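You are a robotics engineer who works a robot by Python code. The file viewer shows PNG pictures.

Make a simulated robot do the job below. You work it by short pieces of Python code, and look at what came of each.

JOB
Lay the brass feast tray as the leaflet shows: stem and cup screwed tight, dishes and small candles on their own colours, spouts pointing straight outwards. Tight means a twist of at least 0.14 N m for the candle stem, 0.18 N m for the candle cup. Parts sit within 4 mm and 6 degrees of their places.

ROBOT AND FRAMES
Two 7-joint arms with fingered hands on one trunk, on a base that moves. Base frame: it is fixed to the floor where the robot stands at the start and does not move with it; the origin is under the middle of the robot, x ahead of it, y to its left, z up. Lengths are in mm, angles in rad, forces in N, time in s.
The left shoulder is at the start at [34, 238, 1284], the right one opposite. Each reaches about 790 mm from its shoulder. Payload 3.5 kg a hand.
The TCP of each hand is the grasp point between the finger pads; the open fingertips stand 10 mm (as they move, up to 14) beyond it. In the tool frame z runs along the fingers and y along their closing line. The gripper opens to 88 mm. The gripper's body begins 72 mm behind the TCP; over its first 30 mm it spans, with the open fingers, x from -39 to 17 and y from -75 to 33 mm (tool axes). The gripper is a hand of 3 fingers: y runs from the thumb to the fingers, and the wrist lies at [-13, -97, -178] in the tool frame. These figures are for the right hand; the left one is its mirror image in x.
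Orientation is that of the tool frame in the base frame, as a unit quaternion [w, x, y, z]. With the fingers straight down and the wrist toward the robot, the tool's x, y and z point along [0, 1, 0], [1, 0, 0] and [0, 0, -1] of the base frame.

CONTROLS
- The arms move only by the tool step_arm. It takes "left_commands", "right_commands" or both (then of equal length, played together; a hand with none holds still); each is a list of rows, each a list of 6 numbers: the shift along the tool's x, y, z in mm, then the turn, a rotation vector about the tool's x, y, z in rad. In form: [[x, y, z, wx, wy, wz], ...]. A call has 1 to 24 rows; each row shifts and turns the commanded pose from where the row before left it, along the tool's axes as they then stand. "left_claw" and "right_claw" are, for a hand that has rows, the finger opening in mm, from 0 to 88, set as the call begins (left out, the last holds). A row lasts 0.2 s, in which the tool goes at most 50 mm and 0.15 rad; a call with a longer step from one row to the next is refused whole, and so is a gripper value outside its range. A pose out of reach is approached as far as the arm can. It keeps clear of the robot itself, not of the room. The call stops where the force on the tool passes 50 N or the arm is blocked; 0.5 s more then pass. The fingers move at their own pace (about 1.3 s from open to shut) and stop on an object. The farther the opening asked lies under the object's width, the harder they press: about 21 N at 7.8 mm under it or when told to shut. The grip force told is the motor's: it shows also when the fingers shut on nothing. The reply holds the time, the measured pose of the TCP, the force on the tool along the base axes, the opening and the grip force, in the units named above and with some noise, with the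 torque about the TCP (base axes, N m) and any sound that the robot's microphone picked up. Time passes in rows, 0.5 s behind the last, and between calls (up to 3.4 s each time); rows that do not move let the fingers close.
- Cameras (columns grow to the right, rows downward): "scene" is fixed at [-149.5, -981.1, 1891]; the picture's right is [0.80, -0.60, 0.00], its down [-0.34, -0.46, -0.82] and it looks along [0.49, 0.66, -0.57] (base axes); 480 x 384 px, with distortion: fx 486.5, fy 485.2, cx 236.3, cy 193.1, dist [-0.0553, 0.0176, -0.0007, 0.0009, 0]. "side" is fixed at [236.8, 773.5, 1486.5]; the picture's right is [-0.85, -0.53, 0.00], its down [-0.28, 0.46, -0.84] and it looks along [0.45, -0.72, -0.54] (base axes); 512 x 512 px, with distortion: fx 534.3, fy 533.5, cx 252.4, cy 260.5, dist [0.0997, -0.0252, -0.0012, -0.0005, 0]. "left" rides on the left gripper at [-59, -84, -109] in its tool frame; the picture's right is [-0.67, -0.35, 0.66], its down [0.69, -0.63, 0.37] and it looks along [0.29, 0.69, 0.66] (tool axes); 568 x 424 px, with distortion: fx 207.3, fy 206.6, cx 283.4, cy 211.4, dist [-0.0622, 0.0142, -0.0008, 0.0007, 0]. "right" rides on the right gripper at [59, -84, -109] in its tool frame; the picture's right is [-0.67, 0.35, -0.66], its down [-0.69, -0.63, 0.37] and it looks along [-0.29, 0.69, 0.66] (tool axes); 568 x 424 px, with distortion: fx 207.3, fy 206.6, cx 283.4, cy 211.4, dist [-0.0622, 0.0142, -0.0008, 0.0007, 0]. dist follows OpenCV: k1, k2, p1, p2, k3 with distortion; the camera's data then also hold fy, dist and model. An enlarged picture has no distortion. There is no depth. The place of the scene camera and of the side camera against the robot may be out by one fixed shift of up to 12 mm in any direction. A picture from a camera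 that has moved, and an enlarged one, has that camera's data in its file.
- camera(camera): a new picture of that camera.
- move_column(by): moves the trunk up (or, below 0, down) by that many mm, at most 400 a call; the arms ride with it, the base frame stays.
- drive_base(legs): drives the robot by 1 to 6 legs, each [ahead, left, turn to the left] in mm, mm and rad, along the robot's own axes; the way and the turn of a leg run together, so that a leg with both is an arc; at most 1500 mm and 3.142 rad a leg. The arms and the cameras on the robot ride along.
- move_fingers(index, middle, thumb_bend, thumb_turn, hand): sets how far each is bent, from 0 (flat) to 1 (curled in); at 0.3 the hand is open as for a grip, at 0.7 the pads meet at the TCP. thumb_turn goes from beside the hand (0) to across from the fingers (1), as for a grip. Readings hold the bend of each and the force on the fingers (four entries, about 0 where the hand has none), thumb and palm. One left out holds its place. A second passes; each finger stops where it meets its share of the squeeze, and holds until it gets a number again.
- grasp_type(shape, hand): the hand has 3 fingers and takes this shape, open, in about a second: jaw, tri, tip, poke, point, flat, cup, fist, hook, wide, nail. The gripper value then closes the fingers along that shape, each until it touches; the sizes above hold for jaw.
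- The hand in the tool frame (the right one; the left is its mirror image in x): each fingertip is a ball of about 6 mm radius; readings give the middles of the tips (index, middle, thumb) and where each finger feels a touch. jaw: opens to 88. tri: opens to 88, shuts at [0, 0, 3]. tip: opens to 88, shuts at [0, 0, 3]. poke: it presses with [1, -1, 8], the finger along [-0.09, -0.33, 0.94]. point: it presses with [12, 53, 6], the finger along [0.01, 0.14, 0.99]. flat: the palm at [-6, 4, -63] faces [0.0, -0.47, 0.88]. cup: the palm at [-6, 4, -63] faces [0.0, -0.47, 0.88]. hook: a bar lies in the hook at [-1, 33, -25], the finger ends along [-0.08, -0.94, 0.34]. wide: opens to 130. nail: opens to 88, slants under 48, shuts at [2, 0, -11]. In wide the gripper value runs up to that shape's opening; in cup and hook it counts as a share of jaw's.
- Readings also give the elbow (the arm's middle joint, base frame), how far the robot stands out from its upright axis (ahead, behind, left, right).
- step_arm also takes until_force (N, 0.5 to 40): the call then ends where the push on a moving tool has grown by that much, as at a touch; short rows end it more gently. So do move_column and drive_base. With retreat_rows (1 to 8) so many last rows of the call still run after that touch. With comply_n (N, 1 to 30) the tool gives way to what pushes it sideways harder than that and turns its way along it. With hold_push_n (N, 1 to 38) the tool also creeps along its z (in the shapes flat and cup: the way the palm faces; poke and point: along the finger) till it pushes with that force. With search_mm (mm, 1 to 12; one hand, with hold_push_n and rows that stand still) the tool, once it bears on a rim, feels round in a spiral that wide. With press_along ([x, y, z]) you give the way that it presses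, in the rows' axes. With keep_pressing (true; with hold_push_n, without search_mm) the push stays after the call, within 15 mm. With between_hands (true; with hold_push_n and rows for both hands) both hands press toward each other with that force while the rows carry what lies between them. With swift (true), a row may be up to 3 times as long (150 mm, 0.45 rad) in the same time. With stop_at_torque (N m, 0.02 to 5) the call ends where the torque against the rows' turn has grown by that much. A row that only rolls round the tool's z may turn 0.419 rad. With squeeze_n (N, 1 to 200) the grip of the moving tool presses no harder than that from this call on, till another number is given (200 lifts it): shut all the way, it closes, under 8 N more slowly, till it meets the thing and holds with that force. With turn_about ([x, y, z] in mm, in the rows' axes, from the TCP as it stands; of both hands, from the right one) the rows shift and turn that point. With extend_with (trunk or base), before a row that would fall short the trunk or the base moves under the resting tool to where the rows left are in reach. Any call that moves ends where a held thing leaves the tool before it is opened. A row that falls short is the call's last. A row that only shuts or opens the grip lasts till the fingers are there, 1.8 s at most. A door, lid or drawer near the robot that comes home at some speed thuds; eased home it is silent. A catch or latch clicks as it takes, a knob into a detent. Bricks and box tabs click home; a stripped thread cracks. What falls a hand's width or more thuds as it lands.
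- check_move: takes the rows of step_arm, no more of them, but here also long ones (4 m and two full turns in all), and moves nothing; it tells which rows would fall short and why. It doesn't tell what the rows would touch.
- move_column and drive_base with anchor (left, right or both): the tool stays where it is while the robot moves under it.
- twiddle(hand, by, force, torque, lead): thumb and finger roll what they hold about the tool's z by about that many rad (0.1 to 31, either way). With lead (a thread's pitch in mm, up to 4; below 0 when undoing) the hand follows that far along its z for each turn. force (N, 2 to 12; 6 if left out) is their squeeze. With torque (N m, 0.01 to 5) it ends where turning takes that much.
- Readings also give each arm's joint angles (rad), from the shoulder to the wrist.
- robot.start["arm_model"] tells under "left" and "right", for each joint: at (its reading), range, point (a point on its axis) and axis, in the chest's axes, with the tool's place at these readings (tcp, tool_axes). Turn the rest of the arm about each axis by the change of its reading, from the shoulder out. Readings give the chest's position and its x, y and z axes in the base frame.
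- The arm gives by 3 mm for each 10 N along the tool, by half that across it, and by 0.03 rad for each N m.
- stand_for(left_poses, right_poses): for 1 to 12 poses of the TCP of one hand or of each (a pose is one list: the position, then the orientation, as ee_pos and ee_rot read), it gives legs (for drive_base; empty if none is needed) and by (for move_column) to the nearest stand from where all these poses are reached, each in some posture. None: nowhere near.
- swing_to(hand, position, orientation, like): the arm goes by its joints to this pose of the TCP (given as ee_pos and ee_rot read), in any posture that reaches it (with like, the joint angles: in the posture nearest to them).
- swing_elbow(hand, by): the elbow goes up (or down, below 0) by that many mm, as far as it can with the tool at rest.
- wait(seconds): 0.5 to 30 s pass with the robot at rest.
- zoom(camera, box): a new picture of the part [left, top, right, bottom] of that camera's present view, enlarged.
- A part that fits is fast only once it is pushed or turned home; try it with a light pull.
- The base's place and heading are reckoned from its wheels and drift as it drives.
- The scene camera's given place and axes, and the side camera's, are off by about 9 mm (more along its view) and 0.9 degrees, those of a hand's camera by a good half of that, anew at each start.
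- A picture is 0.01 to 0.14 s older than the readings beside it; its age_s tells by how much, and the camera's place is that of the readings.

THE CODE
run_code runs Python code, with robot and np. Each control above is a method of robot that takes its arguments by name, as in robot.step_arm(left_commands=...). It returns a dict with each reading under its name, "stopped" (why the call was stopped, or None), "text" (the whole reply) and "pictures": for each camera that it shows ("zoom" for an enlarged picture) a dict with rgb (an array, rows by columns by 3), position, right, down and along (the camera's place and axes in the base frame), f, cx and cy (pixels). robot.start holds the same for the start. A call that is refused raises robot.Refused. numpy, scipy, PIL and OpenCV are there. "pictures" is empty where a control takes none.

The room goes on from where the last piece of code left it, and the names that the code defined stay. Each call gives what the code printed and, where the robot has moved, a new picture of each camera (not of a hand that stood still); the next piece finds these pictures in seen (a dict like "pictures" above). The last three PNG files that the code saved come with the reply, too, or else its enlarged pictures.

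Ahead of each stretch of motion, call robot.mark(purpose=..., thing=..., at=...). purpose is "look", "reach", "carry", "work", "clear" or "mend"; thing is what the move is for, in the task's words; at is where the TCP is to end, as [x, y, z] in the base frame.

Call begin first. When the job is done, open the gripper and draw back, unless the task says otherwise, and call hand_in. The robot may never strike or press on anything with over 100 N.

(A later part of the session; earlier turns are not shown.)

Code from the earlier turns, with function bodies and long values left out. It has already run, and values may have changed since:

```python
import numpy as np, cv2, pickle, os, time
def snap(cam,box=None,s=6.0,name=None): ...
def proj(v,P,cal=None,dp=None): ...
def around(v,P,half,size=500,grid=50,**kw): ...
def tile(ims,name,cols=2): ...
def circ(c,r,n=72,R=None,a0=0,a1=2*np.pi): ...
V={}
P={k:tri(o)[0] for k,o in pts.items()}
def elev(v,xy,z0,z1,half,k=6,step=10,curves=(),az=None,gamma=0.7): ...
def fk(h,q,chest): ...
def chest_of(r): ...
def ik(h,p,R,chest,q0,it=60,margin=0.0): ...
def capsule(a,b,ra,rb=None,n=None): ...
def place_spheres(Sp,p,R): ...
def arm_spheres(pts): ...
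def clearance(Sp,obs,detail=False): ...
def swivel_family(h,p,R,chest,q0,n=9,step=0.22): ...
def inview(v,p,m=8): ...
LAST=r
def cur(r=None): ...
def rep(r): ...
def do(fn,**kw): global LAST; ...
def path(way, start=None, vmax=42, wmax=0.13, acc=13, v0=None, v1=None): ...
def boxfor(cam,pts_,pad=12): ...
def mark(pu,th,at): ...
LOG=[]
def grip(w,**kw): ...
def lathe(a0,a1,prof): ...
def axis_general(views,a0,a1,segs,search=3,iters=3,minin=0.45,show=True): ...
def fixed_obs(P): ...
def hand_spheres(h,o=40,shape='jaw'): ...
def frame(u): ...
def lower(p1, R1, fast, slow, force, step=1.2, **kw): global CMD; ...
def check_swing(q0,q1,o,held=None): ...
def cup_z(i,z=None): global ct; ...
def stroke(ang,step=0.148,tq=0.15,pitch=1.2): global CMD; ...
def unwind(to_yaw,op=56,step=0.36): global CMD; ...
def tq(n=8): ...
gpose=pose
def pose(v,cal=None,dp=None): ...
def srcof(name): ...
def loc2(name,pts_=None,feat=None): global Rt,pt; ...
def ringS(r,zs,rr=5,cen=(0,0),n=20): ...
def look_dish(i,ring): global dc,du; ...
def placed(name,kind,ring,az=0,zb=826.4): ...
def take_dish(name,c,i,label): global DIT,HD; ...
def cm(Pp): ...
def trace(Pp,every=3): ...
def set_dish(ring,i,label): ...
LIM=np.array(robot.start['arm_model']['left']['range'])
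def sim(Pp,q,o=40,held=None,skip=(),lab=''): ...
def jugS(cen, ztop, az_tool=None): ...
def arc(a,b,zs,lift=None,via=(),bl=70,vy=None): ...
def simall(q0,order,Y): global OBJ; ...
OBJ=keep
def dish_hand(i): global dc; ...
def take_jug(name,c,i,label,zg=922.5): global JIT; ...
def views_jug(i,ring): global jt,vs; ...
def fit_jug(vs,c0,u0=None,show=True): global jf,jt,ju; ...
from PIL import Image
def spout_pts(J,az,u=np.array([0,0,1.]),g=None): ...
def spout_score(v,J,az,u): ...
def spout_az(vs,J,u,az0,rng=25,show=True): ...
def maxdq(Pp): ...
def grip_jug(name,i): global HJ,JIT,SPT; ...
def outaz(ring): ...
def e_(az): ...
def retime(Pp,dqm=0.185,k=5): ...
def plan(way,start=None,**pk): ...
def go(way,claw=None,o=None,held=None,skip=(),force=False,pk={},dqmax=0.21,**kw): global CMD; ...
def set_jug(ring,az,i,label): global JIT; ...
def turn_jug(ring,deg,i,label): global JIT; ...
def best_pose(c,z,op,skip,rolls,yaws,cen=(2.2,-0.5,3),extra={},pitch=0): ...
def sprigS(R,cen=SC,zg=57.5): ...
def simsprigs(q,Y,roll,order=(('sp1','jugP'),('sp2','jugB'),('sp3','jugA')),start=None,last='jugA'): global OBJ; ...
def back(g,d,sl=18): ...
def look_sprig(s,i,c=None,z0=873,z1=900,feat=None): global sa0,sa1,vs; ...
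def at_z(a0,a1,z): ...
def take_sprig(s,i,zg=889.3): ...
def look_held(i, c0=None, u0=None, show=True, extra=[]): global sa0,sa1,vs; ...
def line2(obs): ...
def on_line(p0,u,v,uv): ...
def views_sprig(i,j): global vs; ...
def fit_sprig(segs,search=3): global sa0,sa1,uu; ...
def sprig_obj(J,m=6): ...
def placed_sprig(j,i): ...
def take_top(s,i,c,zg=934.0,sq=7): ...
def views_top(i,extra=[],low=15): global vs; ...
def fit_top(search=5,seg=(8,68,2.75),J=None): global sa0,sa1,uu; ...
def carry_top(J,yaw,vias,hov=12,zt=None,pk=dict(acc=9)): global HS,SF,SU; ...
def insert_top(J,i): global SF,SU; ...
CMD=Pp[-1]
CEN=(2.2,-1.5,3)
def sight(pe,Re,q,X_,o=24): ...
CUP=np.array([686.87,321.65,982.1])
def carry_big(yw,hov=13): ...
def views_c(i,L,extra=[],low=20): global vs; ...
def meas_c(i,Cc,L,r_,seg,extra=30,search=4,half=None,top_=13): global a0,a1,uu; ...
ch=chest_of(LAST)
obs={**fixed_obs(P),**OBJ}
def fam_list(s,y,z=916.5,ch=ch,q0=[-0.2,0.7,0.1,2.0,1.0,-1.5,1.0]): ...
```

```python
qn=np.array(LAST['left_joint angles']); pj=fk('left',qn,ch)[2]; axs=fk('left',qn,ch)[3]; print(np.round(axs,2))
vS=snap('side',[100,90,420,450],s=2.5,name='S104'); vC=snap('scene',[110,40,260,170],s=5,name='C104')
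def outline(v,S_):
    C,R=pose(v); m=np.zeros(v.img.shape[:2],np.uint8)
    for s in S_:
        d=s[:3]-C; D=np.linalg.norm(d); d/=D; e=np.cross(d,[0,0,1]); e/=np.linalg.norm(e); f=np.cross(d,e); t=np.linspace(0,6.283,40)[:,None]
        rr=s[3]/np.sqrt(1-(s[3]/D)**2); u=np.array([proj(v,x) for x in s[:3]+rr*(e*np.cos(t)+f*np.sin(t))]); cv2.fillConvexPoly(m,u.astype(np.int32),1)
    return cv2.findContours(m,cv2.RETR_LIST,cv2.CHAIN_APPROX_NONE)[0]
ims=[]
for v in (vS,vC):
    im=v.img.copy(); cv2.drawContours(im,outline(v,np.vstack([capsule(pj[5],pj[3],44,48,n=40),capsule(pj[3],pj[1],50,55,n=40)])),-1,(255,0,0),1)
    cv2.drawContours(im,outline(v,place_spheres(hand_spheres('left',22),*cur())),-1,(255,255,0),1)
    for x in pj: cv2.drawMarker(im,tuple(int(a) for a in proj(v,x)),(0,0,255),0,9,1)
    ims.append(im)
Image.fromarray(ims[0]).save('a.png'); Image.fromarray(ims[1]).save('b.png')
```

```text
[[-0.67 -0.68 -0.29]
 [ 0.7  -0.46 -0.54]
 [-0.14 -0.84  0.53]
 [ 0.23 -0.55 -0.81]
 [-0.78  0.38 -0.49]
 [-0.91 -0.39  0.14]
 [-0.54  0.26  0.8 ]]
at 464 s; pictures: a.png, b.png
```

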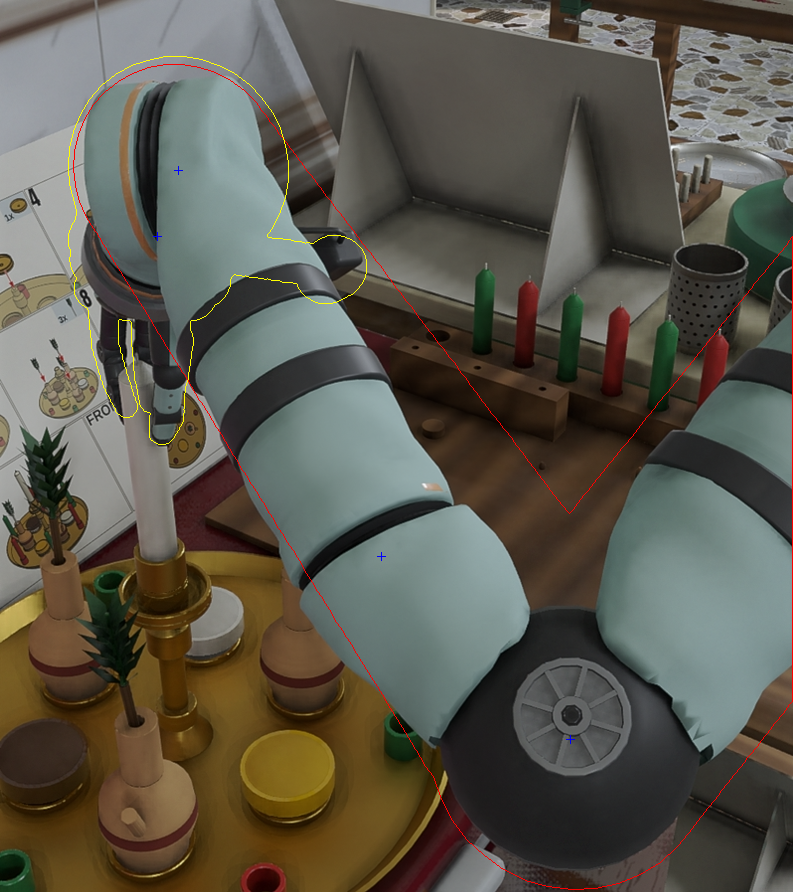

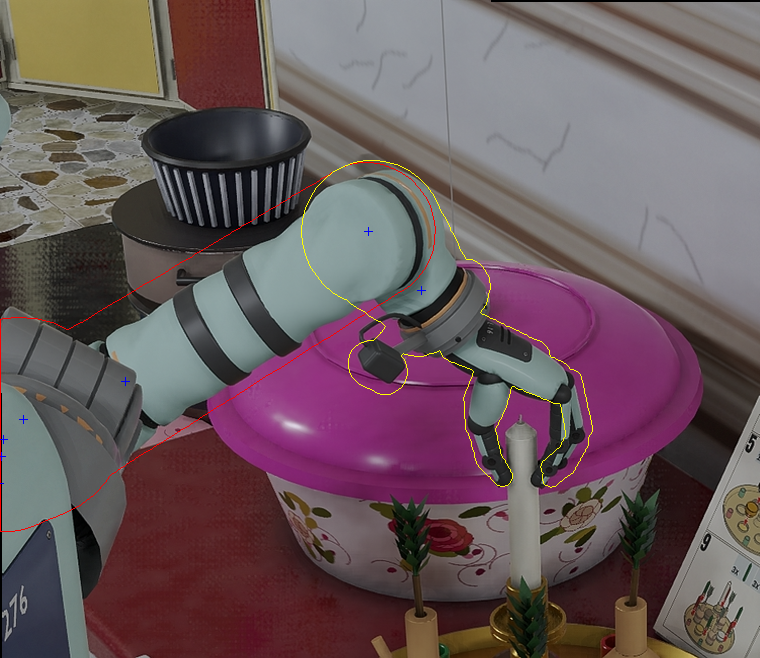

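```python
def arm_spheres(pts):
    u=(pts[5]-pts[4])/np.linalg.norm(pts[5]-pts[4])
    return np.vstack([capsule(pts[5],pts[5]-u*50,42,36),capsule(pts[5]-u*50,pts[4]-u*35,36,36),capsule(pts[4]-u*35,pts[3],38,44),capsule(pts[3],pts[1],50,55)])
ims=[]
for v in (vS,vC):
    im=v.img.copy(); u=(pj[5]-pj[4])/np.linalg.norm(pj[5]-pj[4])
    cv2.drawContours(im,outline(v,np.vstack([capsule(pj[5],pj[5]-u*50,42,36,n=9),capsule(pj[5]-u*50,pj[4]-u*35,36,36,n=30),capsule(pj[4]-u*35,pj[3],38,44,n=12)])),-1,(255,0,0),1); ims.append(cv2.resize(im,(600,int(600*im.shape[0]/im.shape[1]))))
tile(ims,'a',2)
for s,y in(('sockR2',-50),('sockG1',35),('sockG1',50),('sockR1',35)): fam_list(s,y)
```

```text
sockR2 -50
   elb [ 506.  411. 1213.] d 60 pot lim 0.05(5) q [-0.2  1.4 -0.3  0.8  2.8 -1.  -1.1]
   elb [ 500.  412. 1199.] d 60 pot lim 0.24(5) q [-0.2  1.3 -0.1  0.8  2.6 -1.1 -1. ]
   elb [ 493.  410. 1176.] d 60 pot lim 0.53(5) q [-0.2  1.2  0.2  0.8  2.3 -1.2 -0.9]
   elb [ 489.  399. 1150.] d 51 sjugB lim 0.73(4) q [-0.1  1.1  0.5  0.8  2.1 -1.4 -0.8]
   elb [ 491.  380. 1126.] d 35 sjugB lim 0.73(4) q [-0.   1.   0.7  0.8  1.8 -1.5 -0.8]
   elb [ 500.  355. 1109.] d 22 sjugB lim 0.74(4) q [ 0.1  0.9  1.   0.8  1.5 -1.7 -0.8]
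   elb [ 516.  325. 1102.] d 16 sjugB lim 0.75(4) q [ 0.2  0.8  1.3  0.8  1.3 -1.9 -0.8]
   elb [ 534.  298. 1107.] d 21 sjugB lim 0.75(4) q [ 0.4  0.8  1.6  0.8  1.  -2.  -0.9]
sockG1 35
   elb [ 556.  361. 1262.] d 32 bigP lim 0.75(7) q [ 0.4  1.6 -1.   1.6  1.2 -1.2  2.3]
   elb [ 544.  374. 1232.] d 23 bigP lim 0.82(7) q [ 0.2  1.5 -0.6  1.5  1.1 -1.3  2.2]
   elb [ 525.  381. 1188.] d 12 bigP lim 0.92(7) q [ 0.   1.3 -0.3  1.5  1.1 -1.5  2.1]
   elb [ 502.  373. 1133.] d 13 bigP lim 0.98(4) q [-0.   1.1 -0.   1.5  0.9 -1.6  1.9]
   elb [ 481.  344. 1079.] d 14 sjugA lim 0.98(4) q [ 0.   0.9  0.2  1.5  0.8 -1.8  1.7]
   elb [ 465.  297. 1039.] d -7 sjugA lim 0.98(4) q [ 0.1  0.6  0.4  1.5  0.6 -1.8  1.5]
   elb [ 456.  242. 1017.] d -13 sjugA lim 0.84(2) q [ 0.2  0.4  0.7  1.5  0.4 -1.8  1.3]
   elb [ 455.  186. 1012.] d -0 sjugA lim 0.69(2) q [ 0.3  0.3  0.9  1.6  0.1 -1.7  1. ]
   elb [ 460.  133. 1021.] d 19 sjugA lim 0.58(2) q [ 0.5  0.2  1.1  1.6 -0.1 -1.6  0.8]
   elb [ 471.   87. 1043.] d 37 sjugA lim 0.51(2) q [ 0.7  0.1  1.3  1.6 -0.3 -1.4  0.6]
sockG1 50
   elb [ 563.  348. 1244.] d 37 bigP lim 0.54(7) q [ 0.5  1.5 -0.9  1.5  1.3 -1.5  2.5]
   elb [ 549.  359. 1210.] d 25 bigP lim 0.59(7) q [ 0.3  1.4 -0.6  1.5  1.2 -1.6  2.4]
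   elb [ 531.  361. 1164.] d 15 bigP lim 0.68(7) q [ 0.1  1.2 -0.3  1.5  1.1 -1.8  2.3]
   elb [ 509.  346. 1112.] d 24 bigP lim 0.82(7) q [ 0.1  1.   0.   1.5  1.  -1.9  2.2]
   elb [ 490.  312. 1067.] d 3 sjugA lim 0.87(6) q [ 0.1  0.8  0.3  1.5  0.7 -2.   2. ]
   elb [ 477.  267. 1037.] d -12 sjugA lim 0.88(6) q [ 0.2  0.6  0.5  1.5  0.5 -2.   1.8]
   elb [ 469.  219. 1022.] d -5 sjugA lim 0.82(2) q [ 0.3  0.4  0.7  1.5  0.2 -1.9  1.5]
   elb [ 467.  170. 1020.] d 16 sjugA lim 0.69(2) q [ 0.4  0.3  0.9  1.5 -0.  -1.8  1.3]
   elb [ 471.  122. 1030.] d 36 sjugA lim 0.59(2) q [ 0.6  0.2  1.1  1.5 -0.2 -1.6  1.1]
   elb [ 479.   80. 1052.] d 54 sjugA lim 0.52(2) q [ 0.7  0.1  1.3  1.5 -0.5 -1.5  0.9]
sockR1 35
   elb [ 542.  375. 1232.] d 71 sjugA lim 0.24(7) q [ 0.2  1.5 -0.7  2.1  1.2 -1.8  2.8]
   elb [ 518.  389. 1186.] d 63 sjugA lim 0.33(7) q [-0.   1.3 -0.4  2.   1.2 -1.9  2.7]
   elb [ 481.  388. 1124.] d 52 sjugA lim 0.47(4) q [-0.1  1.1 -0.2  2.   1.1 -2.1  2.5]
   elb [ 440.  364. 1063.] d 49 sjugA lim 0.48(4) q [-0.1  0.8  0.   2.   0.9 -2.2  2.3]
   elb [ 403.  321. 1017.] d 58 sjugA lim 0.47(4) q [-0.1  0.5  0.2  2.   0.7 -2.2  2. ]
   elb [375. 270. 989.] d 68 sjugA lim 0.47(4) q [-0.   0.3  0.3  2.   0.5 -2.2  1.8]
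   elb [355. 215. 976.] d 75 sjugA lim 0.46(4) q [ 0.   0.1  0.5  2.   0.3 -2.1  1.5]
   elb [342. 159. 976.] d 77 sjugA lim 0.35(2) q [ 0.1 -0.   0.7  2.1  0.1 -1.9  1.2]
   elb [337. 103. 987.] d 77 sjugA lim 0.21(2) q [ 0.3 -0.2  0.8  2.1 -0.1 -1.8  1. ]
   elb [ 339.   52. 1008.] d 77 sjugA lim 0.09(2) q [ 0.5 -0.3  1.1  2.1 -0.2 -1.6  0.7]
at 464 s; pictures: a.png
```

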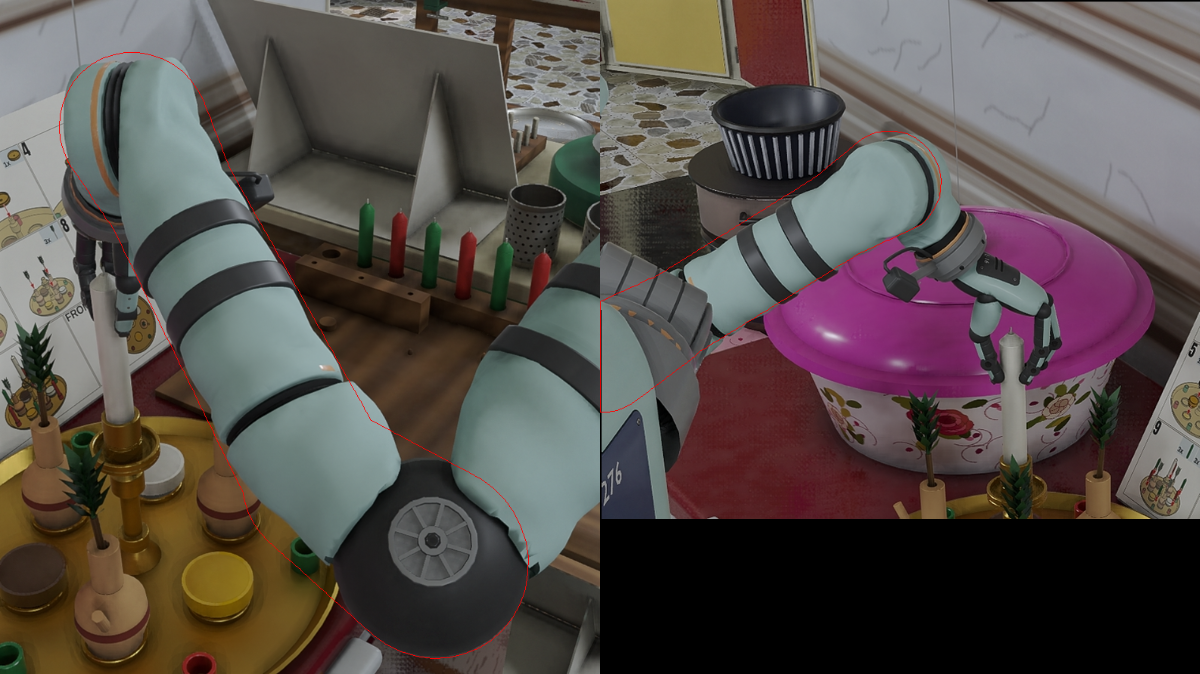

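```python
ZG=921.; FOOT=831.6; LS=101.4
HSM=capsule([2.2,-1.5,3+ZG-FOOT-9],[2.2,-1.5,-15],9)
def simq(Pp,q,ch,obs,o=40,held=None,i0=0,i1=None):
    H=hand_spheres('left',o); q=np.array(q); w={'h':(999,),'a':(999,),'c':(999,)}; okall=True; mg=(9,0); s6=9; dq=0
    for i,(p,R) in enumerate(Pp):
        qn,ok=ik('left',p,R,ch,q); dq=max(dq,np.abs(qn-q).max() if i else 0); q=qn; okall&=ok; pt_=fk('left',q,ch)[2]
        m=np.minimum(q-LIM[:,0],LIM[:,1]-q)
        if m.min()<mg[0]: mg=(round(float(m.min()),2),int(m.argmin())+1)
        s6=min(s6,abs(q[5]))
        for nm,Sp in(('h',place_spheres(H,p,R)),('a',arm_spheres(pt_)))+((('c',place_spheres(held,p,R)),) if held is not None and i0<=i<(i1 or 99) else ()):
            d=clearance(Sp,obs,True)
            if d[0]<w[nm][0]: w[nm]=(round(float(d[0])),d[1],i)
    return q,'n%d ok%d %s lim%s q6>%.2f dq%.2f elb%s q%s'%(len(Pp)-1,okall,' '.join('%s:%s'%(k,'/'.join(map(str,v))) for k,v in w.items() if v[0]<999),mg,s6,dq,np.round(pt_[3]).astype(int),np.round(q,1))
def small_obj(xy,zb): return [(xy[0],xy[1],9.5,zb,zb+LS+2),(xy[0],xy[1],4,zb+LS,zb+LS+8),(xy[0],xy[1],1.5,zb+LS,zb+LS+14)]
for c in ['c1','c2','c3','c4','c5','c6']: OBJ[c]=small_obj(P[c],FOOT)
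VIA={'sockG1':([],1010),'sockR1':([],985),'sockG2':([],985),'sockR3':([[520,250,1000]],990),'sockG3':([[575,250,1130],[600,440,1130]],1100),'sockR2':([[790,200,1140]],1140)}
def carry_way(g,s,yw,hov=8):
    vi,zs=VIA[s]; h=gpose(P[s],848.1+hov+ZG-FOOT,yw,CEN)
    return [(g[0]+[0,0,68],g[1],(34,50))]+[(np.array(v,float),None,80) for v in vi]+[(np.r_[h[0][:2],zs],h[1],(45,min(60,(zs-h[0][2])*0.6))),(h[0],h[1],0)],h
def reach_way(cu,s,g):
    vi,zs=VIA[s] if s else ([[660,150,1140]],1150)
    return [(np.r_[cu[0][:2],zs+10],cu[1],((zs+10-cu[0][2])*0.45,45))]+[(np.array(v,float),None,80) for v in vi[::-1]]+[(g[0]+[0,0,75],g[1],(70,35)),(g[0],g[1],0)]
def seq(items,dz=0,q=None,cu=None,prev=None,quiet=False):
    ch=chest_of(LAST); ch=(ch[0]+[0,0,dz],ch[1]); obs={**fixed_obs(P),**OBJ}; q=np.array(LAST['left_joint angles']) if q is None else q; cu=cu or (CMD[0]+[0,0,dz*0],CMD[1])
    q,_=ik('left',cu[0],cu[1],ch,q)
    for c,yp,s,yw in items:
        g=gpose(P[c],ZG,yp,CEN); o2={k:v for k,v in obs.items() if k!=c}
        Pp=path(reach_way(cu,prev,g),start=cu); q,t=simq(Pp[2:],q,ch,o2,44); print('  reach',c,yp,t)
        obs.pop(c); way,h=carry_way(g,s,yw); Pp=path(way,start=g,acc=9,vmax=38); cu=(h[0]-[0,0,29],h[1]); Pp+=[cu]
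        q,t=simq(Pp,q,ch,obs,30,HSM,4,len(Pp)-3); print('  carry',s,yw,t); obs['p'+s]=small_obj(P[s],827.1); prev=s
    return q,cu
print('A'); seq([('c6',-55,'sockG1',50)]); print('B'); seq([('c2',55,'sockG1',50)]); print('C'); seq([('c4',55,'sockG1',50)])
print('A+80'); seq([('c6',-55,'sockG1',50)],80); print('B+80'); seq([('c2',55,'sockG1',50)],80)
```

```text
A
  reach c6 -55 n18 ok1 h:2/bigP/0 a:80/bigP/12 lim(0.27, 4) q6>1.09 dq0.32 elb[ 566  153 1121] q[ 0.8  0.7 -0.6  1.2  1.1 -1.1  0.6]
  carry sockG1 50 n22 ok1 h:15/c5/0 a:15/bigP/22 c:26/sockG1/19 lim(0.63, 7) q6>1.09 dq0.17 elb[ 532  361 1167] q[ 0.1  1.2 -0.3  1.5  1.1 -1.8  2.3]
B
  reach c2 55 n18 ok0 h:2/bigP/0 a:145/bigP/0 lim(0.0, 2) q6>1.05 dq0.34 elb[ 561  200 1409] q[-1.2  2.6  0.9  2.   1.9 -1.1  3. ]
  carry sockG1 50 n21 ok0 h:11/c3/0 a:77/bigP/21 c:21/c3/4 lim(0.0, 1) q6>0.54 dq0.27 elb[ 566  222 1397] q[-1.2  2.6  0.   1.6  1.5 -0.5  2.6]
C
  reach c4 55 n18 ok0 h:2/bigP/0 a:144/bigP/0 lim(0.0, 2) q6>1.01 dq0.34 elb[ 562  202 1407] q[-1.2  2.6  0.8  1.9  1.7 -1.   3. ]
  carry sockG1 50 n20 ok0 h:11/c5/0 a:77/bigP/20 c:25/c5/4 lim(0.0, 1) q6>0.54 dq0.24 elb[ 566  222 1397] q[-1.2  2.6  0.   1.6  1.5 -0.5  2.6]
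A+80
  reach c6 -55 n18 ok1 h:2/bigP/0 a:97/sjugA/11 lim(0.26, 4) q6>0.97 dq0.19 elb[ 520  118 1152] q[ 0.7  0.4 -0.3  0.9  0.9 -1.   0.2]
  carry sockG1 50 n22 ok1 h:15/c5/0 a:28/sjugA/22 c:26/sockG1/19 lim(0.85, 2) q6>0.97 dq0.17 elb[ 474  276 1117] q[ 0.2  0.6  0.3  1.2  0.4 -1.7  1.8]
B+80
  reach c2 55 n18 ok0 h:2/bigP/0 a:119/perf/18 lim(0.0, 7) q6>1.12 dq1.08 elb[ 467  -75 1319] q[ 1.6  0.1 -2.6  0.9  2.6 -1.4  3. ]
  carry sockG1 50 n21 ok0 h:11/c3/0 a:75/sjugA/21 c:21/c3/4 lim(0.0, 3) q6>0.74 dq0.14 elb[ 611  218 1349] q[ 1.3  1.2 -2.5  1.3  1.5 -0.7  2.6]
at 464 s; pictures: none, as the robot has not moved
```

```python
IT=[('c6',-55,'sockG1',50),('c5',-55,'sockR2',-45),('c4',-55,'sockG3',-45),('c3',-55,'sockR3',-55),('c2',-55,'sockG2',-60),('c1',-55,'sockR1',30)]
for dz in (70,100):
    print('=== dz',dz); seq(IT,dz,cu=(CMD[0]+[0,0,dz],CMD[1]))
```

```text
=== dz 70
  reach c6 -55 n16 ok1 h:16/c5/16 a:94/sjugA/10 lim(0.26, 4) q6>0.99 dq0.19 elb[ 525  124 1146] q[ 0.7  0.5 -0.4  1.   0.9 -1.   0.3]
  carry sockG1 50 n22 ok1 h:15/c5/0 a:28/sjugA/22 c:26/sockG1/19 lim(0.83, 6) q6>0.99 dq0.17 elb[ 478  289 1116] q[ 0.1  0.7  0.2  1.3  0.5 -1.7  1.9]
  reach c5 -55 n19 ok1 h:16/c4/19 a:43/sjugA/0 lim(0.75, 4) q6>1.07 dq0.15 elb[ 515  149 1129] q[ 0.6  0.5 -0.4  1.2  0.8 -1.1  0.5]
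  carry sockR2 -45 n28 ok1 h:15/c4/0 a:56/sjugB/28 c:17/sjugP/18 lim(0.46, 4) q6>1.07 dq0.19 elb[ 507  356 1189] q[ 0.1  1.   0.6  0.5  1.8 -1.3 -1. ]
  reach c4 -55 n23 ok1 h:16/c3/23 a:77/sjugB/0 lim(0.65, 4) q6>1.13 dq0.14 elb[ 510  168 1122] q[ 0.5  0.5 -0.5  1.4  0.8 -1.1  0.7]
  carry sockG3 -45 n30 ok1 h:15/c3/0 a:83/pot/30 c:12/sjugB/20 lim(0.02, 1) q6>1.13 dq0.20 elb[ 372  442 1177] q[-0.5  0.8  0.7  1.   2.  -1.3 -0.9]
  reach c3 -55 n25 ok1 h:16/c2/25 a:100/sjugA/21 lim(0.0, 1) q6>1.09 dq0.28 elb[ 522  183 1133] q[ 0.5  0.6 -0.7  1.6  0.7 -1.2  1. ]
  carry sockR3 -55 n23 ok1 h:15/c2/0 a:97/sjugA/4 c:26/sockR3/20 lim(0.0, 1) q6>0.47 dq0.61 elb[ 258  481 1227] q[-1.   0.7  0.5  1.7  2.  -0.9 -1. ]
  reach c2 -55 n19 ok1 h:16/c1/19 a:117/sjugB/0 lim(0.0, 1) q6>0.79 dq0.25 elb[ 450  178 1079] q[ 0.3  0.4 -0.5  1.7  0.6 -1.4  0.8]
  carry sockG2 -60 n19 ok1 h:15/c1/0 a:89/sjugB/19 c:26/sockG2/16 lim(0.16, 1) q6>0.59 dq0.18 elb[ 323  487 1243] q[-0.9  0.9  0.2  2.   1.5 -0.6 -0.4]
  reach c1 -55 n15 ok1 h:16/psockG2/0 a:106/sjugB/0 lim(0.13, 1) q6>0.61 dq0.28 elb[ 448  186 1078] q[ 0.3  0.4 -0.6  1.8  0.6 -1.4  1. ]
  carry sockR1 30 n19 ok1 h:24/sjugA/19 a:68/sjugA/19 c:26/sockR1/16 lim(0.34, 4) q6>1.41 dq0.12 elb[ 372  313 1073] q[-0.2  0.4  0.2  1.9  0.4 -1.8  1.8]
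=== dz 100
  reach c6 -55 n17 ok1 h:16/c5/17 a:105/sjugA/10 lim(0.27, 4) q6>0.90 dq0.20 elb[ 513  108 1169] q[ 0.7  0.4 -0.3  0.9  0.8 -0.9  0.2]
  carry sockG1 50 n22 ok1 h:15/c5/0 a:33/sjugA/22 c:26/sockG1/19 lim(0.8, 2) q6>0.90 dq0.17 elb[ 470  260 1130] q[ 0.2  0.6  0.4  1.2  0.3 -1.6  1.8]
  reach c5 -55 n19 ok1 h:16/c4/19 a:50/sjugA/0 lim(0.81, 4) q6>1.00 dq0.14 elb[ 498  136 1148] q[ 0.6  0.4 -0.4  1.1  0.8 -1.   0.4]
  carry sockR2 -45 n28 ok0 h:15/c4/0 a:58/bigP/28 c:17/sjugP/18 lim(0.04, 4) q6>1.00 dq0.41 elb[ 543  329 1247] q[ 0.3  1.   0.8  0.1  1.6 -1.2 -1.3]
  reach c4 -55 n23 ok0 h:16/c3/23 a:74/bigP/0 lim(0.0, 4) q6>0.77 dq0.15 elb[ 506   -5 1248] q[ 1.1  0.2 -0.1  0.   0.9 -0.8 -0.3]
  carry sockG3 -45 n30 ok0 h:15/c3/0 a:51/pot/30 c:12/sjugB/20 lim(0.0, 4) q6>0.77 dq0.20 elb[ 497  374 1226] q[-0.   1.1  0.1  0.   2.6 -1.5 -1.5]
  reach c3 -55 n25 ok0 h:16/c2/25 a:65/bigP/12 lim(0.0, 4) q6>0.83 dq0.19 elb[ 492  -17 1246] q[ 1.1  0.1 -0.2  0.   0.8 -0.8 -0.1]
  carry sockR3 -55 n23 ok0 h:15/c2/0 a:-41/bigP/12 c:26/sockR3/20 lim(0.0, 4) q6>0.83 dq0.21 elb[ 462  380 1195] q[-0.1  0.9  0.2  0.   2.8 -1.9 -1.5]
  reach c2 -55 n19 ok0 h:16/c1/19 a:-39/sjugB/6 lim(0.0, 4) q6>0.88 dq0.23 elb[ 472  -32 1244] q[ 1.1  0.1 -0.2  0.   0.7 -0.9  0.1]
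  carry sockG2 -60 n19 ok0 h:15/c1/0 a:-37/sjugP/12 c:26/sockG2/16 lim(0.0, 4) q6>0.88 dq0.20 elb[ 497  313 1173] q[ 0.1  0.8  0.2  0.   2.6 -1.9 -1.4]
  reach c1 -55 n15 ok0 h:16/psockG2/0 a:-34/sjugP/4 lim(0.0, 4) q6>0.94 dq0.25 elb[ 445  -49 1242] q[ 1.1 -0.1 -0.2  0.   0.6 -0.9  0.3]
  carry sockR1 30 n19 ok0 h:24/sjugA/19 a:55/parleaf/4 c:26/sockR1/16 lim(0.0, 4) q6>0.94 dq0.16 elb[ 550  100 1217] q[ 0.8  0.5 -0.   0.   0.2 -1.4  1.7]
at 464 s; pictures: none, as the robot has not moved
```

```python
for i,(fn,kw,r) in enumerate(LOG):
    if fn in('move_column','drive_base'): print(i,fn,kw,LOG[i-1][2]['left_ee_pos'] if i else None,r['left_ee_pos'],r['chest position'],r['chest axes'][2],r['stopped'])
print(robot.start['chest position'],robot.start['chest axes'],robot.start.get('trunk travel left (down, up)'))
q0=np.array([0.5,0.5,-0.5,1.4,0.8,-1.1,0.7]); ch70=(ch[0]+[0,0,70],ch[1]); obs={**fixed_obs(P),**OBJ}
def try_carry(c,s,yws,yp=-55,q0=q0,ch_=None,gone=()):
    ch_=ch_ or ch70; g=gpose(P[c],ZG,yp,CEN); q,_=ik('left',g[0],g[1],ch_,q0); o2={k:v for k,v in {**fixed_obs(P),**OBJ}.items() if k!=c and k not in gone}
    for yw in yws:
        way,h=carry_way(g,s,yw); Pp=path(way,start=g,acc=9,vmax=38); Pp+=[(h[0]-[0,0,29],h[1])]
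        print(s,yw,simq(Pp[3:],q,ch_,o2,38,HSM,1,len(Pp)-6)[1])
VIA['sockG3']=([[590,230,1135],[620,420,1135]],1120)
try_carry('c4','sockG3',(-35,-25,-15)); try_carry('c3','sockR3',(-40,-20,0,20,45)); try_carry('c2','sockG2',(-45,-20,0,20,45))
```

```text
[-18.5, 0.1, 1278.6] [[0.9995, 0.0, -0.0315], [0.0, 1.0, 0.0], [0.0315, 0.0, 0.9995]] [-352.0, 102.0]
sockG3 -35 n27 ok1 h:28/c5/0 a:86/sjugB/27 c:10/sjugB/17 lim(0.09, 4) q6>1.25 dq0.18 elb[ 354  432 1157] q[-0.5  0.7  0.8  1.2  1.8 -1.2 -0.7]
sockG3 -25 n27 ok1 h:28/c5/0 a:77/sjugB/27 c:10/sjugB/17 lim(0.06, 4) q6>1.15 dq0.18 elb[ 339  429 1149] q[-0.5  0.7  0.8  1.3  1.6 -1.1 -0.5]
sockG3 -15 n27 ok1 h:24/pot/27 a:68/sjugB/27 c:10/sjugB/17 lim(0.03, 4) q6>1.07 dq0.18 elb[ 327  425 1143] q[-0.5  0.6  0.9  1.3  1.5 -1.1 -0.3]
sockR3 -40 n20 ok1 h:15/sjugB/19 a:96/sjugA/3 c:26/sockR3/17 lim(0.0, 1) q6>0.65 dq0.33 elb[ 236  476 1222] q[-1.   0.6  0.5  1.8  1.8 -0.8 -0.7]
sockR3 -20 n20 ok1 h:4/sjugB/17 a:99/sjugA/3 c:26/sockR3/17 lim(0.0, 1) q6>0.60 dq0.37 elb[ 221  475 1227] q[-1.   0.6  0.5  1.9  1.3 -0.6 -0.1]
sockR3 0 n20 ok1 h:5/sjugB/19 a:99/sjugA/1 c:26/sockR3/17 lim(0.0, 4) q6>0.69 dq0.21 elb[ 214  470 1222] q[-1.   0.6  0.4  2.   0.7 -0.7  0.7]
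sockR3 20 n20 ok0 h:8/sjugB/19 a:100/sjugA/1 c:26/sockR3/17 lim(0.0, 4) q6>0.96 dq0.34 elb[ 235  479 1230] q[-1.   0.7  0.3  2.   0.4 -1.   1.5]
sockR3 45 n21 ok0 h:15/sjugB/17 a:101/sjugA/1 c:25/sockR3/18 lim(0.0, 4) q6>1.38 dq0.35 elb[ 312  495 1263] q[-1.   1.   0.1  2.1  0.5 -1.4  2.4]
sockG2 -45 n16 ok1 h:16/sjugA/15 a:106/sjugA/3 c:26/sockG2/13 lim(0.1, 1) q6>0.45 dq0.16 elb[ 333  492 1261] q[-0.9  1.   0.1  2.1  0.8 -0.4  0.3]
sockG2 -20 n16 ok1 h:5/sjugA/13 a:109/sjugA/1 c:26/sockG2/13 lim(0.1, 4) q6>0.82 dq0.14 elb[ 281  474 1210] q[-0.9  0.8  0.1  2.2  0.5 -0.8  1. ]
sockG2 0 n16 ok1 h:6/sjugA/12 a:110/sjugA/1 c:26/sockG2/13 lim(0.07, 4) q6>1.15 dq0.12 elb[ 268  455 1179] q[-0.8  0.6  0.1  2.2  0.4 -1.2  1.4]
sockG2 20 n16 ok1 h:10/sjugA/12 a:112/sjugA/1 c:26/sockG2/13 lim(0.06, 4) q6>1.51 dq0.13 elb[ 262  425 1142] q[-0.7  0.5  0.1  2.2  0.4 -1.5  1.7]
sockG2 45 n18 ok1 h:14/sjugA/13 a:114/sjugA/0 c:26/sockG2/15 lim(0.09, 4) q6>1.51 dq0.14 elb[ 249  356 1088] q[-0.5  0.3  0.2  2.2  0.4 -1.9  2. ]
at 464 s; pictures: none, as the robot has not moved
```

```python
for dz in (0,-50):
    print('=== dz',dz); c_=(ch[0]+[0,0,dz],ch[1])
    for q00 in (np.array([0.5,0.5,-0.4,1.4,0.8,-1.1,0.7]),):
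        try_carry('c5','sockR2',(-50,),q0=q00,ch_=c_,gone=('c6',)); try_carry('c4','sockG3',(-45,-30),q0=q00,ch_=c_); try_carry('c3','sockR3',(-70,-55,-45),q0=q00,ch_=c_); try_carry('c2','sockG2',(-70,-55,-45,50),q0=q00,ch_=c_)
print('dz70, lower elbow'); q00=np.array([0.5,0.2,0.2,1.4,0.4,-1.1,0.3])
try_carry('c4','sockG3',(-45,-30),q0=q00); try_carry('c3','sockR3',(-70,-55,-45,50),q0=q00); try_carry('c2','sockG2',(-70,-55,-45,50),q0=q00)
```

```text
=== dz 0
sockR2 -50 n25 ok1 h:30/sjugB/25 a:31/sjugB/25 c:17/sjugP/15 lim(0.7, 4) q6>1.45 dq0.13 elb[ 493  374 1121] q[-0.   1.   0.8  0.8  1.7 -1.6 -0.8]
sockG3 -45 n27 ok1 h:28/c5/0 a:49/sjugA/3 c:10/sjugB/17 lim(0.08, 4) q6>1.57 dq0.19 elb[ 387  393 1058] q[-0.3  0.6  1.3  1.3  1.7 -1.9 -0.6]
sockG3 -30 n27 ok1 h:28/c5/0 a:49/sjugA/3 c:10/sjugB/17 lim(0.04, 4) q6>1.57 dq0.19 elb[ 372  376 1040] q[-0.2  0.5  1.3  1.4  1.5 -1.8 -0.4]
sockR3 -70 n20 ok1 h:22/sjugB/20 a:61/sjugA/2 c:26/sockR3/17 lim(0.03, 4) q6>1.26 dq0.20 elb[ 255  477 1149] q[-0.9  0.7  0.8  1.8  2.1 -1.5 -0.9]
sockR3 -55 n20 ok1 h:22/sjugB/20 a:62/sjugA/2 c:26/sockR3/17 lim(0.0, 4) q6>0.76 dq0.49 elb[ 234  479 1161] q[-1.   0.6  0.8  1.8  2.  -1.2 -0.8]
sockR3 -45 n20 ok0 h:18/sjugB/17 a:63/sjugA/2 c:26/sockR3/17 lim(0.0, 4) q6>0.72 dq0.81 elb[ 219  473 1155] q[-1.   0.6  0.8  1.9  1.9 -1.1 -0.6]
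sockG2 -70 n16 ok1 h:23/sjugA/14 a:75/sjugB/16 c:26/sockG2/13 lim(0.1, 4) q6>1.31 dq0.19 elb[ 274  459 1114] q[-0.8  0.6  0.6  2.1  1.7 -1.3 -0.5]
sockG2 -55 n16 ok1 h:23/sjugA/16 a:81/sjugA/2 c:26/sockG2/13 lim(0.05, 4) q6>1.18 dq0.17 elb[ 253  456 1113] q[-0.8  0.6  0.6  2.2  1.5 -1.2 -0.2]
sockG2 -45 n16 ok1 h:16/sjugA/15 a:83/sjugA/2 c:26/sockG2/13 lim(0.02, 4) q6>1.13 dq0.16 elb[ 242  453 1112] q[-0.8  0.5  0.5  2.3  1.3 -1.1  0. ]
sockG2 50 n19 ok0 h:14/sjugA/14 a:98/sjugA/1 c:25/sockG2/16 lim(0.0, 4) q6>1.79 dq0.38 elb[ 317  410 1056] q[-0.5  0.6  0.1  2.4  1.  -2.5  2.6]
=== dz -50
sockR2 -50 n25 ok1 h:30/sjugB/25 a:4/sjugB/25 c:17/sjugP/15 lim(0.69, 4) q6>1.61 dq0.14 elb[ 495  371 1069] q[ 0.   1.   1.   0.9  1.7 -1.8 -0.6]
sockG3 -45 n27 ok1 h:28/c5/0 a:20/sjugA/3 c:10/sjugB/17 lim(0.1, 4) q6>1.73 dq0.19 elb[ 444  345 1002] q[ 0.   0.7  1.6  1.4  1.7 -2.5 -0.3]
sockG3 -30 n27 ok1 h:28/c5/0 a:20/sjugA/3 c:10/sjugB/17 lim(0.06, 4) q6>1.73 dq0.20 elb[438 325 986] q[ 0.1  0.6  1.6  1.5  1.5 -2.4 -0.2]
sockR3 -70 n20 ok0 h:22/sjugB/20 a:43/sjugA/2 c:26/sockR3/17 lim(0.0, 4) q6>0.81 dq0.81 elb[ 252  488 1126] q[-1.   0.7  0.9  1.8  2.2 -1.5 -0.8]
sockR3 -55 n20 ok0 h:22/sjugB/20 a:44/sjugA/2 c:26/sockR3/17 lim(0.0, 4) q6>0.79 dq1.00 elb[ 228  479 1114] q[-1.   0.6  0.9  1.9  2.1 -1.4 -0.6]
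sockR3 -45 n20 ok0 h:18/sjugB/17 a:45/sjugA/2 c:26/sockR3/17 lim(0.0, 4) q6>0.83 dq1.07 elb[ 213  473 1108] q[-1.   0.5  0.9  2.   1.9 -1.3 -0.4]
sockG2 -70 n16 ok1 h:23/sjugA/14 a:62/sjugA/4 c:26/sockG2/13 lim(0.02, 4) q6>1.80 dq0.16 elb[ 272  409 1005] q[-0.6  0.4  0.8  2.2  1.9 -1.9 -0.2]
sockG2 -55 n16 ok1 h:23/sjugA/16 a:65/sjugA/3 c:26/sockG2/13 lim(0.0, 4) q6>0.89 dq0.82 elb[ 286  500 1157] q[-1.1  0.9  0.6  2.3  1.6 -0.9 -0.1]
sockG2 -45 n16 ok0 h:16/sjugA/15 a:67/sjugA/3 c:26/sockG2/13 lim(0.0, 4) q6>0.83 dq0.85 elb[ 276  498 1152] q[-1.1  0.8  0.6  2.4  1.3 -0.9  0.2]
sockG2 50 n19 ok0 h:14/sjugA/14 a:47/sjugA/7 c:25/sockG2/16 lim(0.0, 6) q6>1.83 dq0.90 elb[ 347  425 1027] q[-0.5  0.7  0.2  2.5  1.4 -2.9  3. ]
dz70, lower elbow
sockG3 -45 n27 ok1 h:28/c5/0 a:59/sjugB/27 c:10/sjugB/17 lim(0.09, 4) q6>1.53 dq0.22 elb[ 451  318 1110] q[ 0.1  0.6  1.7  1.1  1.2 -2.1 -0.9]
sockG3 -30 n27 ok1 h:28/c5/0 a:56/sjugB/27 c:10/sjugB/17 lim(0.04, 4) q6>1.53 dq0.25 elb[ 440  295 1093] q[ 0.1  0.5  1.8  1.2  1.1 -2.  -0.8]
sockR3 -70 n20 ok1 h:22/sjugB/20 a:89/sjugB/20 c:26/sockR3/17 lim(0.15, 4) q6>1.59 dq0.14 elb[ 268  392 1111] q[-0.5  0.4  1.   1.6  1.9 -1.9 -0.9]
sockR3 -55 n20 ok1 h:22/sjugB/20 a:101/sjugB/20 c:26/sockR3/17 lim(0.11, 4) q6>1.59 dq0.14 elb[ 245  382 1107] q[-0.6  0.3  1.   1.7  1.8 -1.7 -0.8]
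sockR3 -45 n20 ok1 h:18/sjugB/17 a:107/sjugB/20 c:26/sockR3/17 lim(0.08, 4) q6>1.58 dq0.14 elb[ 230  375 1105] q[-0.6  0.2  1.   1.7  1.7 -1.6 -0.7]
sockR3 50 n21 ok0 h:18/sjugB/17 a:115/sjugB/21 c:25/sockR3/18 lim(0.0, 4) q6>1.44 dq1.00 elb[ 341  496 1278] q[-1.   1.1  0.1  2.1  0.6 -1.4  2.5]
sockG2 -70 n16 ok1 h:23/sjugA/14 a:75/sjugB/16 c:26/sockG2/13 lim(0.23, 4) q6>1.62 dq0.12 elb[ 249  335 1077] q[-0.5  0.2  0.8  2.   1.6 -1.8 -0.6]
sockG2 -55 n16 ok1 h:23/sjugA/16 a:96/sjugB/16 c:26/sockG2/13 lim(0.18, 4) q6>1.62 dq0.12 elb[ 226  324 1077] q[-0.5  0.1  0.8  2.   1.4 -1.6 -0.5]
sockG2 -45 n16 ok1 h:16/sjugA/15 a:111/sjugB/16 c:26/sockG2/13 lim(0.15, 4) q6>1.51 dq0.12 elb[ 212  317 1077] q[-0.5  0.   0.8  2.1  1.3 -1.5 -0.4]
sockG2 50 n19 ok1 h:14/sjugA/14 a:113/sjugA/19 c:25/sockG2/16 lim(0.01, 2) q6>1.61 dq0.12 elb[ 205  164 1058] q[-0.2 -0.4  0.7  2.2 -0.1 -1.6  1.3]
at 464 s; pictures: none, as the robot has not moved
```

```python
mark('clear','big candle',CMD[0]+[0,0,70]); grip(54)
b4=cur(); r=do('move_column',by=70); print(cur()[0]-b4[0],r['chest axes'],r['right_ee_pos'],r['trunk travel left (down, up)'])
CMD=(CMD[0]+[0,0,70],CMD[1])
snap('scene',boxfor('scene',[CUP-[0,0,30],CUP+[0,0,150]],pad=14),name='C105'); snap('side',boxfor('side',[CUP-[0,0,30],CUP+[0,0,150]],pad=20),name='S105')
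a0,a1=axis_general(['C105','S105'],CUP-[0,0,21.3],CUP+[0,0,120.1],[(36,130,11)],search=5,minin=0.4); uu=(a1-a0)/141.4; print('lean',np.degrees(np.arccos(uu[2])),a0-CUP)
cv=lathe(a0,a1,[(11,141.4),(1,154.4)])+[circ(CUP,15)]
tile([around(v,a0+uu*90,90,size=600,grid=0,gamma=0.6,curves=cv) for v in ['C105','S105']],'a',2)
```

```text
t 465.7 stop: None | p [ 686.5  315.8 1073. ] yaw -30.1 zaxis [  18.15   56.61 -998.23] | F [0.1, -0.2, 0.0] T [0.0, 0.01, 0.0] | open 53.5 grip 0.1 [0.0, 0.1, 0.0, 0.0, 0.0, 0.0]
   tips [[-4.9, 32.6, 3.2], [9.5, 32.5, 3.2], [0.1, -34.8, 3.6]] elbow [363.7, 455.8, 1127.4] q [-0.572, 0.833, 1.016, 2.058, 1.696, -1.73, 0.44] chest [106.5, 51.2, 1273.7]
    left_mean force: [-0.04, -0.05, 0.45]
   !! left joints allow a turn about the tool's z of: [1.745, -1.571]
t 467.1 stop: None | p [ 688.4  315.7 1140.8] yaw -30.1 zaxis [  22.88   52.41 -998.36] | F [0.0, -0.3, -0.3] T [-0.01, 0.0, 0.02] | open 53.5 grip 0.1 [0.0, 0.0, 0.0, 0.1, 0.0, 0.1]
   tips [[-4.9, 32.6, 3.2], [9.5, 32.5, 3.2], [0.1, -34.8, 3.6]] elbow [352.1, 498.6, 1297.9] q [-0.948, 1.075, 0.937, 2.028, 1.651, -1.22, 0.398] chest [100.5, 57.8, 1345.1]
[ 1.9 -0.1 67.8] [[0.7172, -0.6968, -0.0043], [0.6968, 0.7172, -0.0015], [0.0041, -0.0019, 1.0]] [295.5, -396.3, 1148.7] [-418.0, 37.0]
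   C105 (36, 130, 11) off [ 0.01 -0.01] dr 0.03 inl 0.94 
   S105 (36, 130, 11) off [-0.01 -0.  ] dr 0.00 inl 0.85 
   axis [686.6  321.75 960.8 ] [ 686.42  321.83 1102.2 ] dir [  -1.33    0.55 1000.  ]
lean 0.08235793170939133 [ -0.27   0.1  -21.3 ]
at 467 s; pictures: scene, right, left, side, a.png
```

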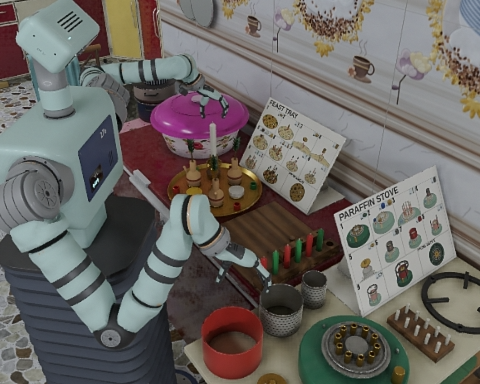

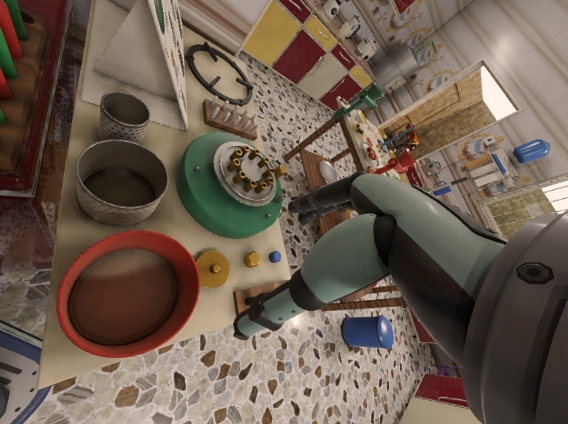

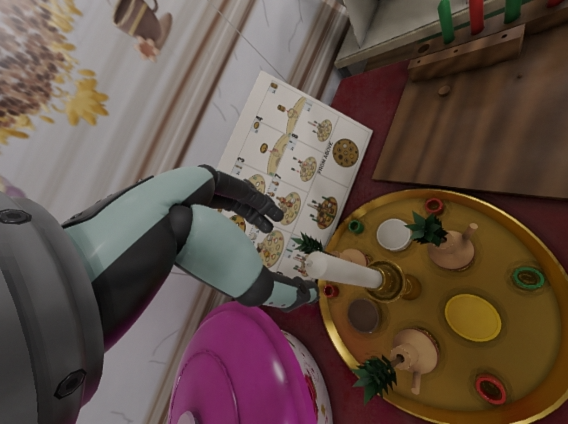

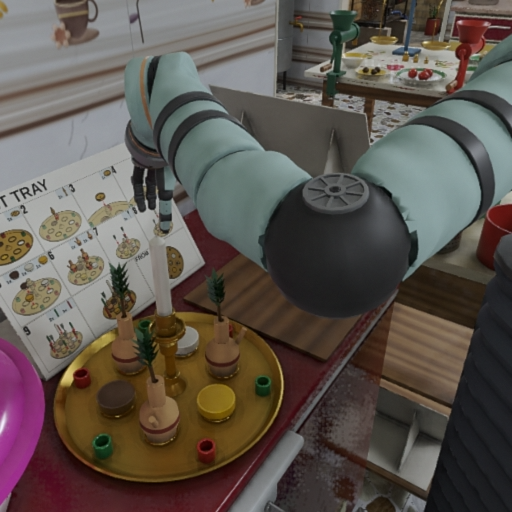

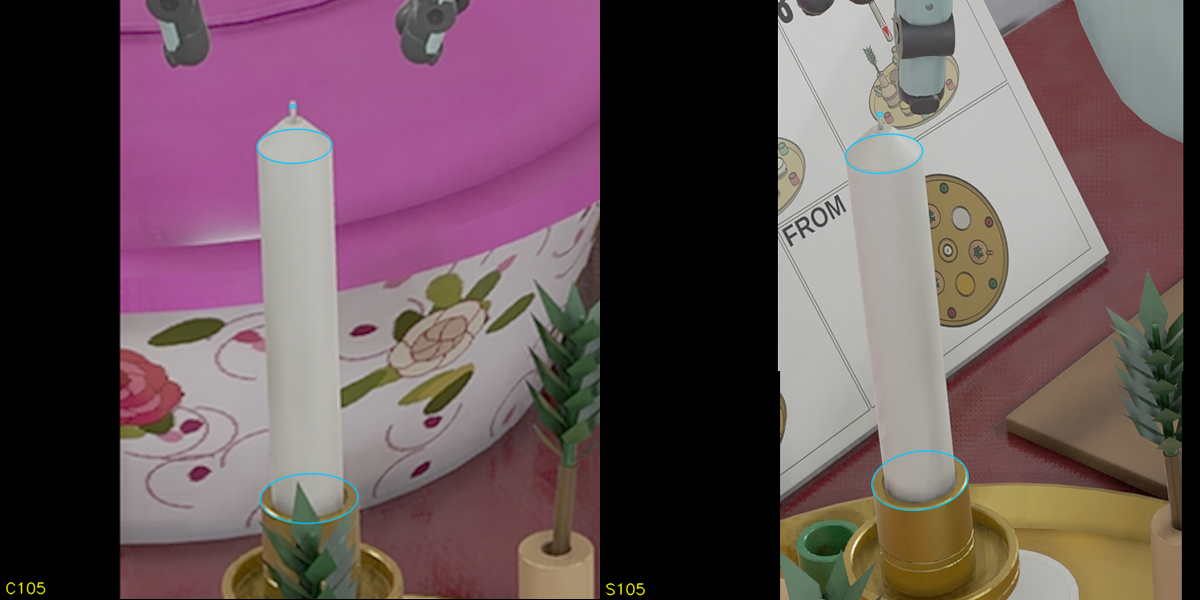

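```python
ims=[elev('C105',a1,1090,1125,14,k=12,step=5,gamma=0.9),elev('S105',a1,1090,1125,14,k=12,step=5,gamma=0.9),elev('C95',np.r_[P['big'][:2]+[-0.5,0],0],960,995,14,k=12,step=5,gamma=0.9),elev('S0',np.r_[P['big'][:2],0],960,995,14,k=12,step=5,gamma=0.9)]
tile(ims,'a',4)
# earlier hand-camera views that look into the cup
cands=[]
for n,v in V.items():
    if getattr(v,'cam','')=='left':
        try:
            C,Rc=pose(v)
            if inview(v,CUP,20): cands.append((n,int(np.linalg.norm(C-CUP)),int(np.degrees(np.arcsin((C-CUP)[2]/np.linalg.norm(C-CUP))))))
        except Exception as e: pass
print(cands)
```

```text
[('L0', 415, 43), ('Lw', 415, 43), ('L4', 135, 39), ('L7', 134, 37), ('L8b', 131, 4), ('L16', 211, -24), ('L22', 131, 36), ('L26', 144, 45), ('L32', 141, 44), ('L33', 128, 34), ('L35', 151, 48), ('L36', 144, 44), ('L37', 145, 44), ('L39', 143, 44), ('L39b', 143, 44), ('L40', 144, 44), ('L41', 143, 44), ('L41b', 143, 44), ('L42', 143, 44), ('L43', 144, 44), ('L43b', 144, 44), ('L44', 144, 44), ('L45', 142, 44), ('L45b', 142, 44), ('L46', 143, 44), ('L47', 143, 44), ('L48', 142, 44), ('L64', 66, 67), ('L65', 52, 64), ('L68', 82, 50), ('L69', 73, 39), ('L71', 76, 37), ('L72', 72, 40), ('L73', 71, 40), ('L82', 134, 74), ('L83', 115, 69), ('L89', 225, 50), ('L90', 189, 40), ('L93', 242, 46), ('L94', 208, 36), ('L100', 257, 66), ('L101', 245, 64), ('L102', 242, 64), ('L103', 223, 61)]
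at 467 s; pictures: a.png
```

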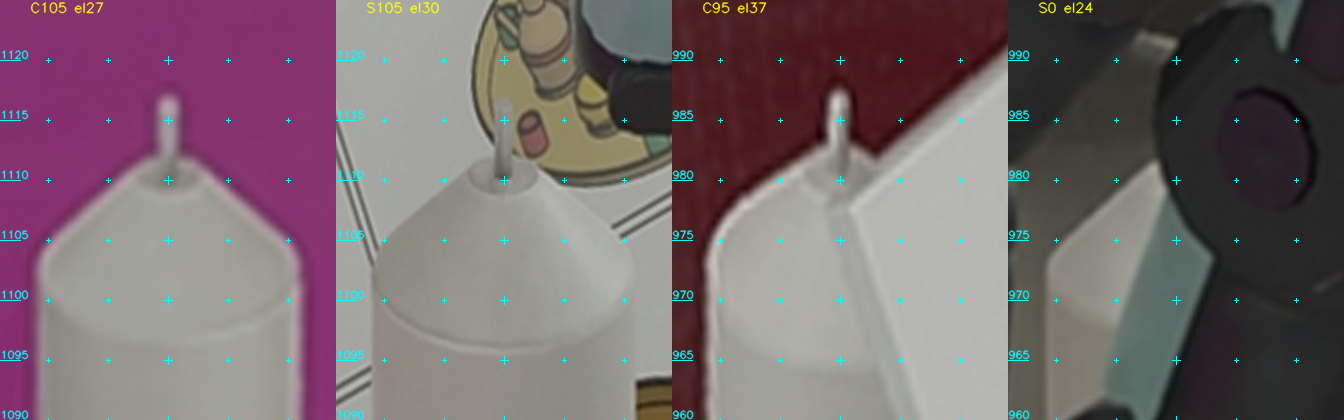

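```python
ims=[]
for n in ['L82','L83','L64','L65']:
    v=V[n]; 
    try:
        ims.append(around(v,CUP-[0,0,8],24,size=480,grid=0,gamma=0.5)); ims.append(around(v,CUP-[0,0,8],24,size=480,grid=0,gamma=0.5,curves=[circ(CUP,11.35),circ(CUP-[0,0,21],11.35),circ(CUP-[0,0,25],11.35)]))
    except Exception as e: print(n,e)
tile(ims,'a',4)
```

```text
at 467 s; pictures: a.png
```

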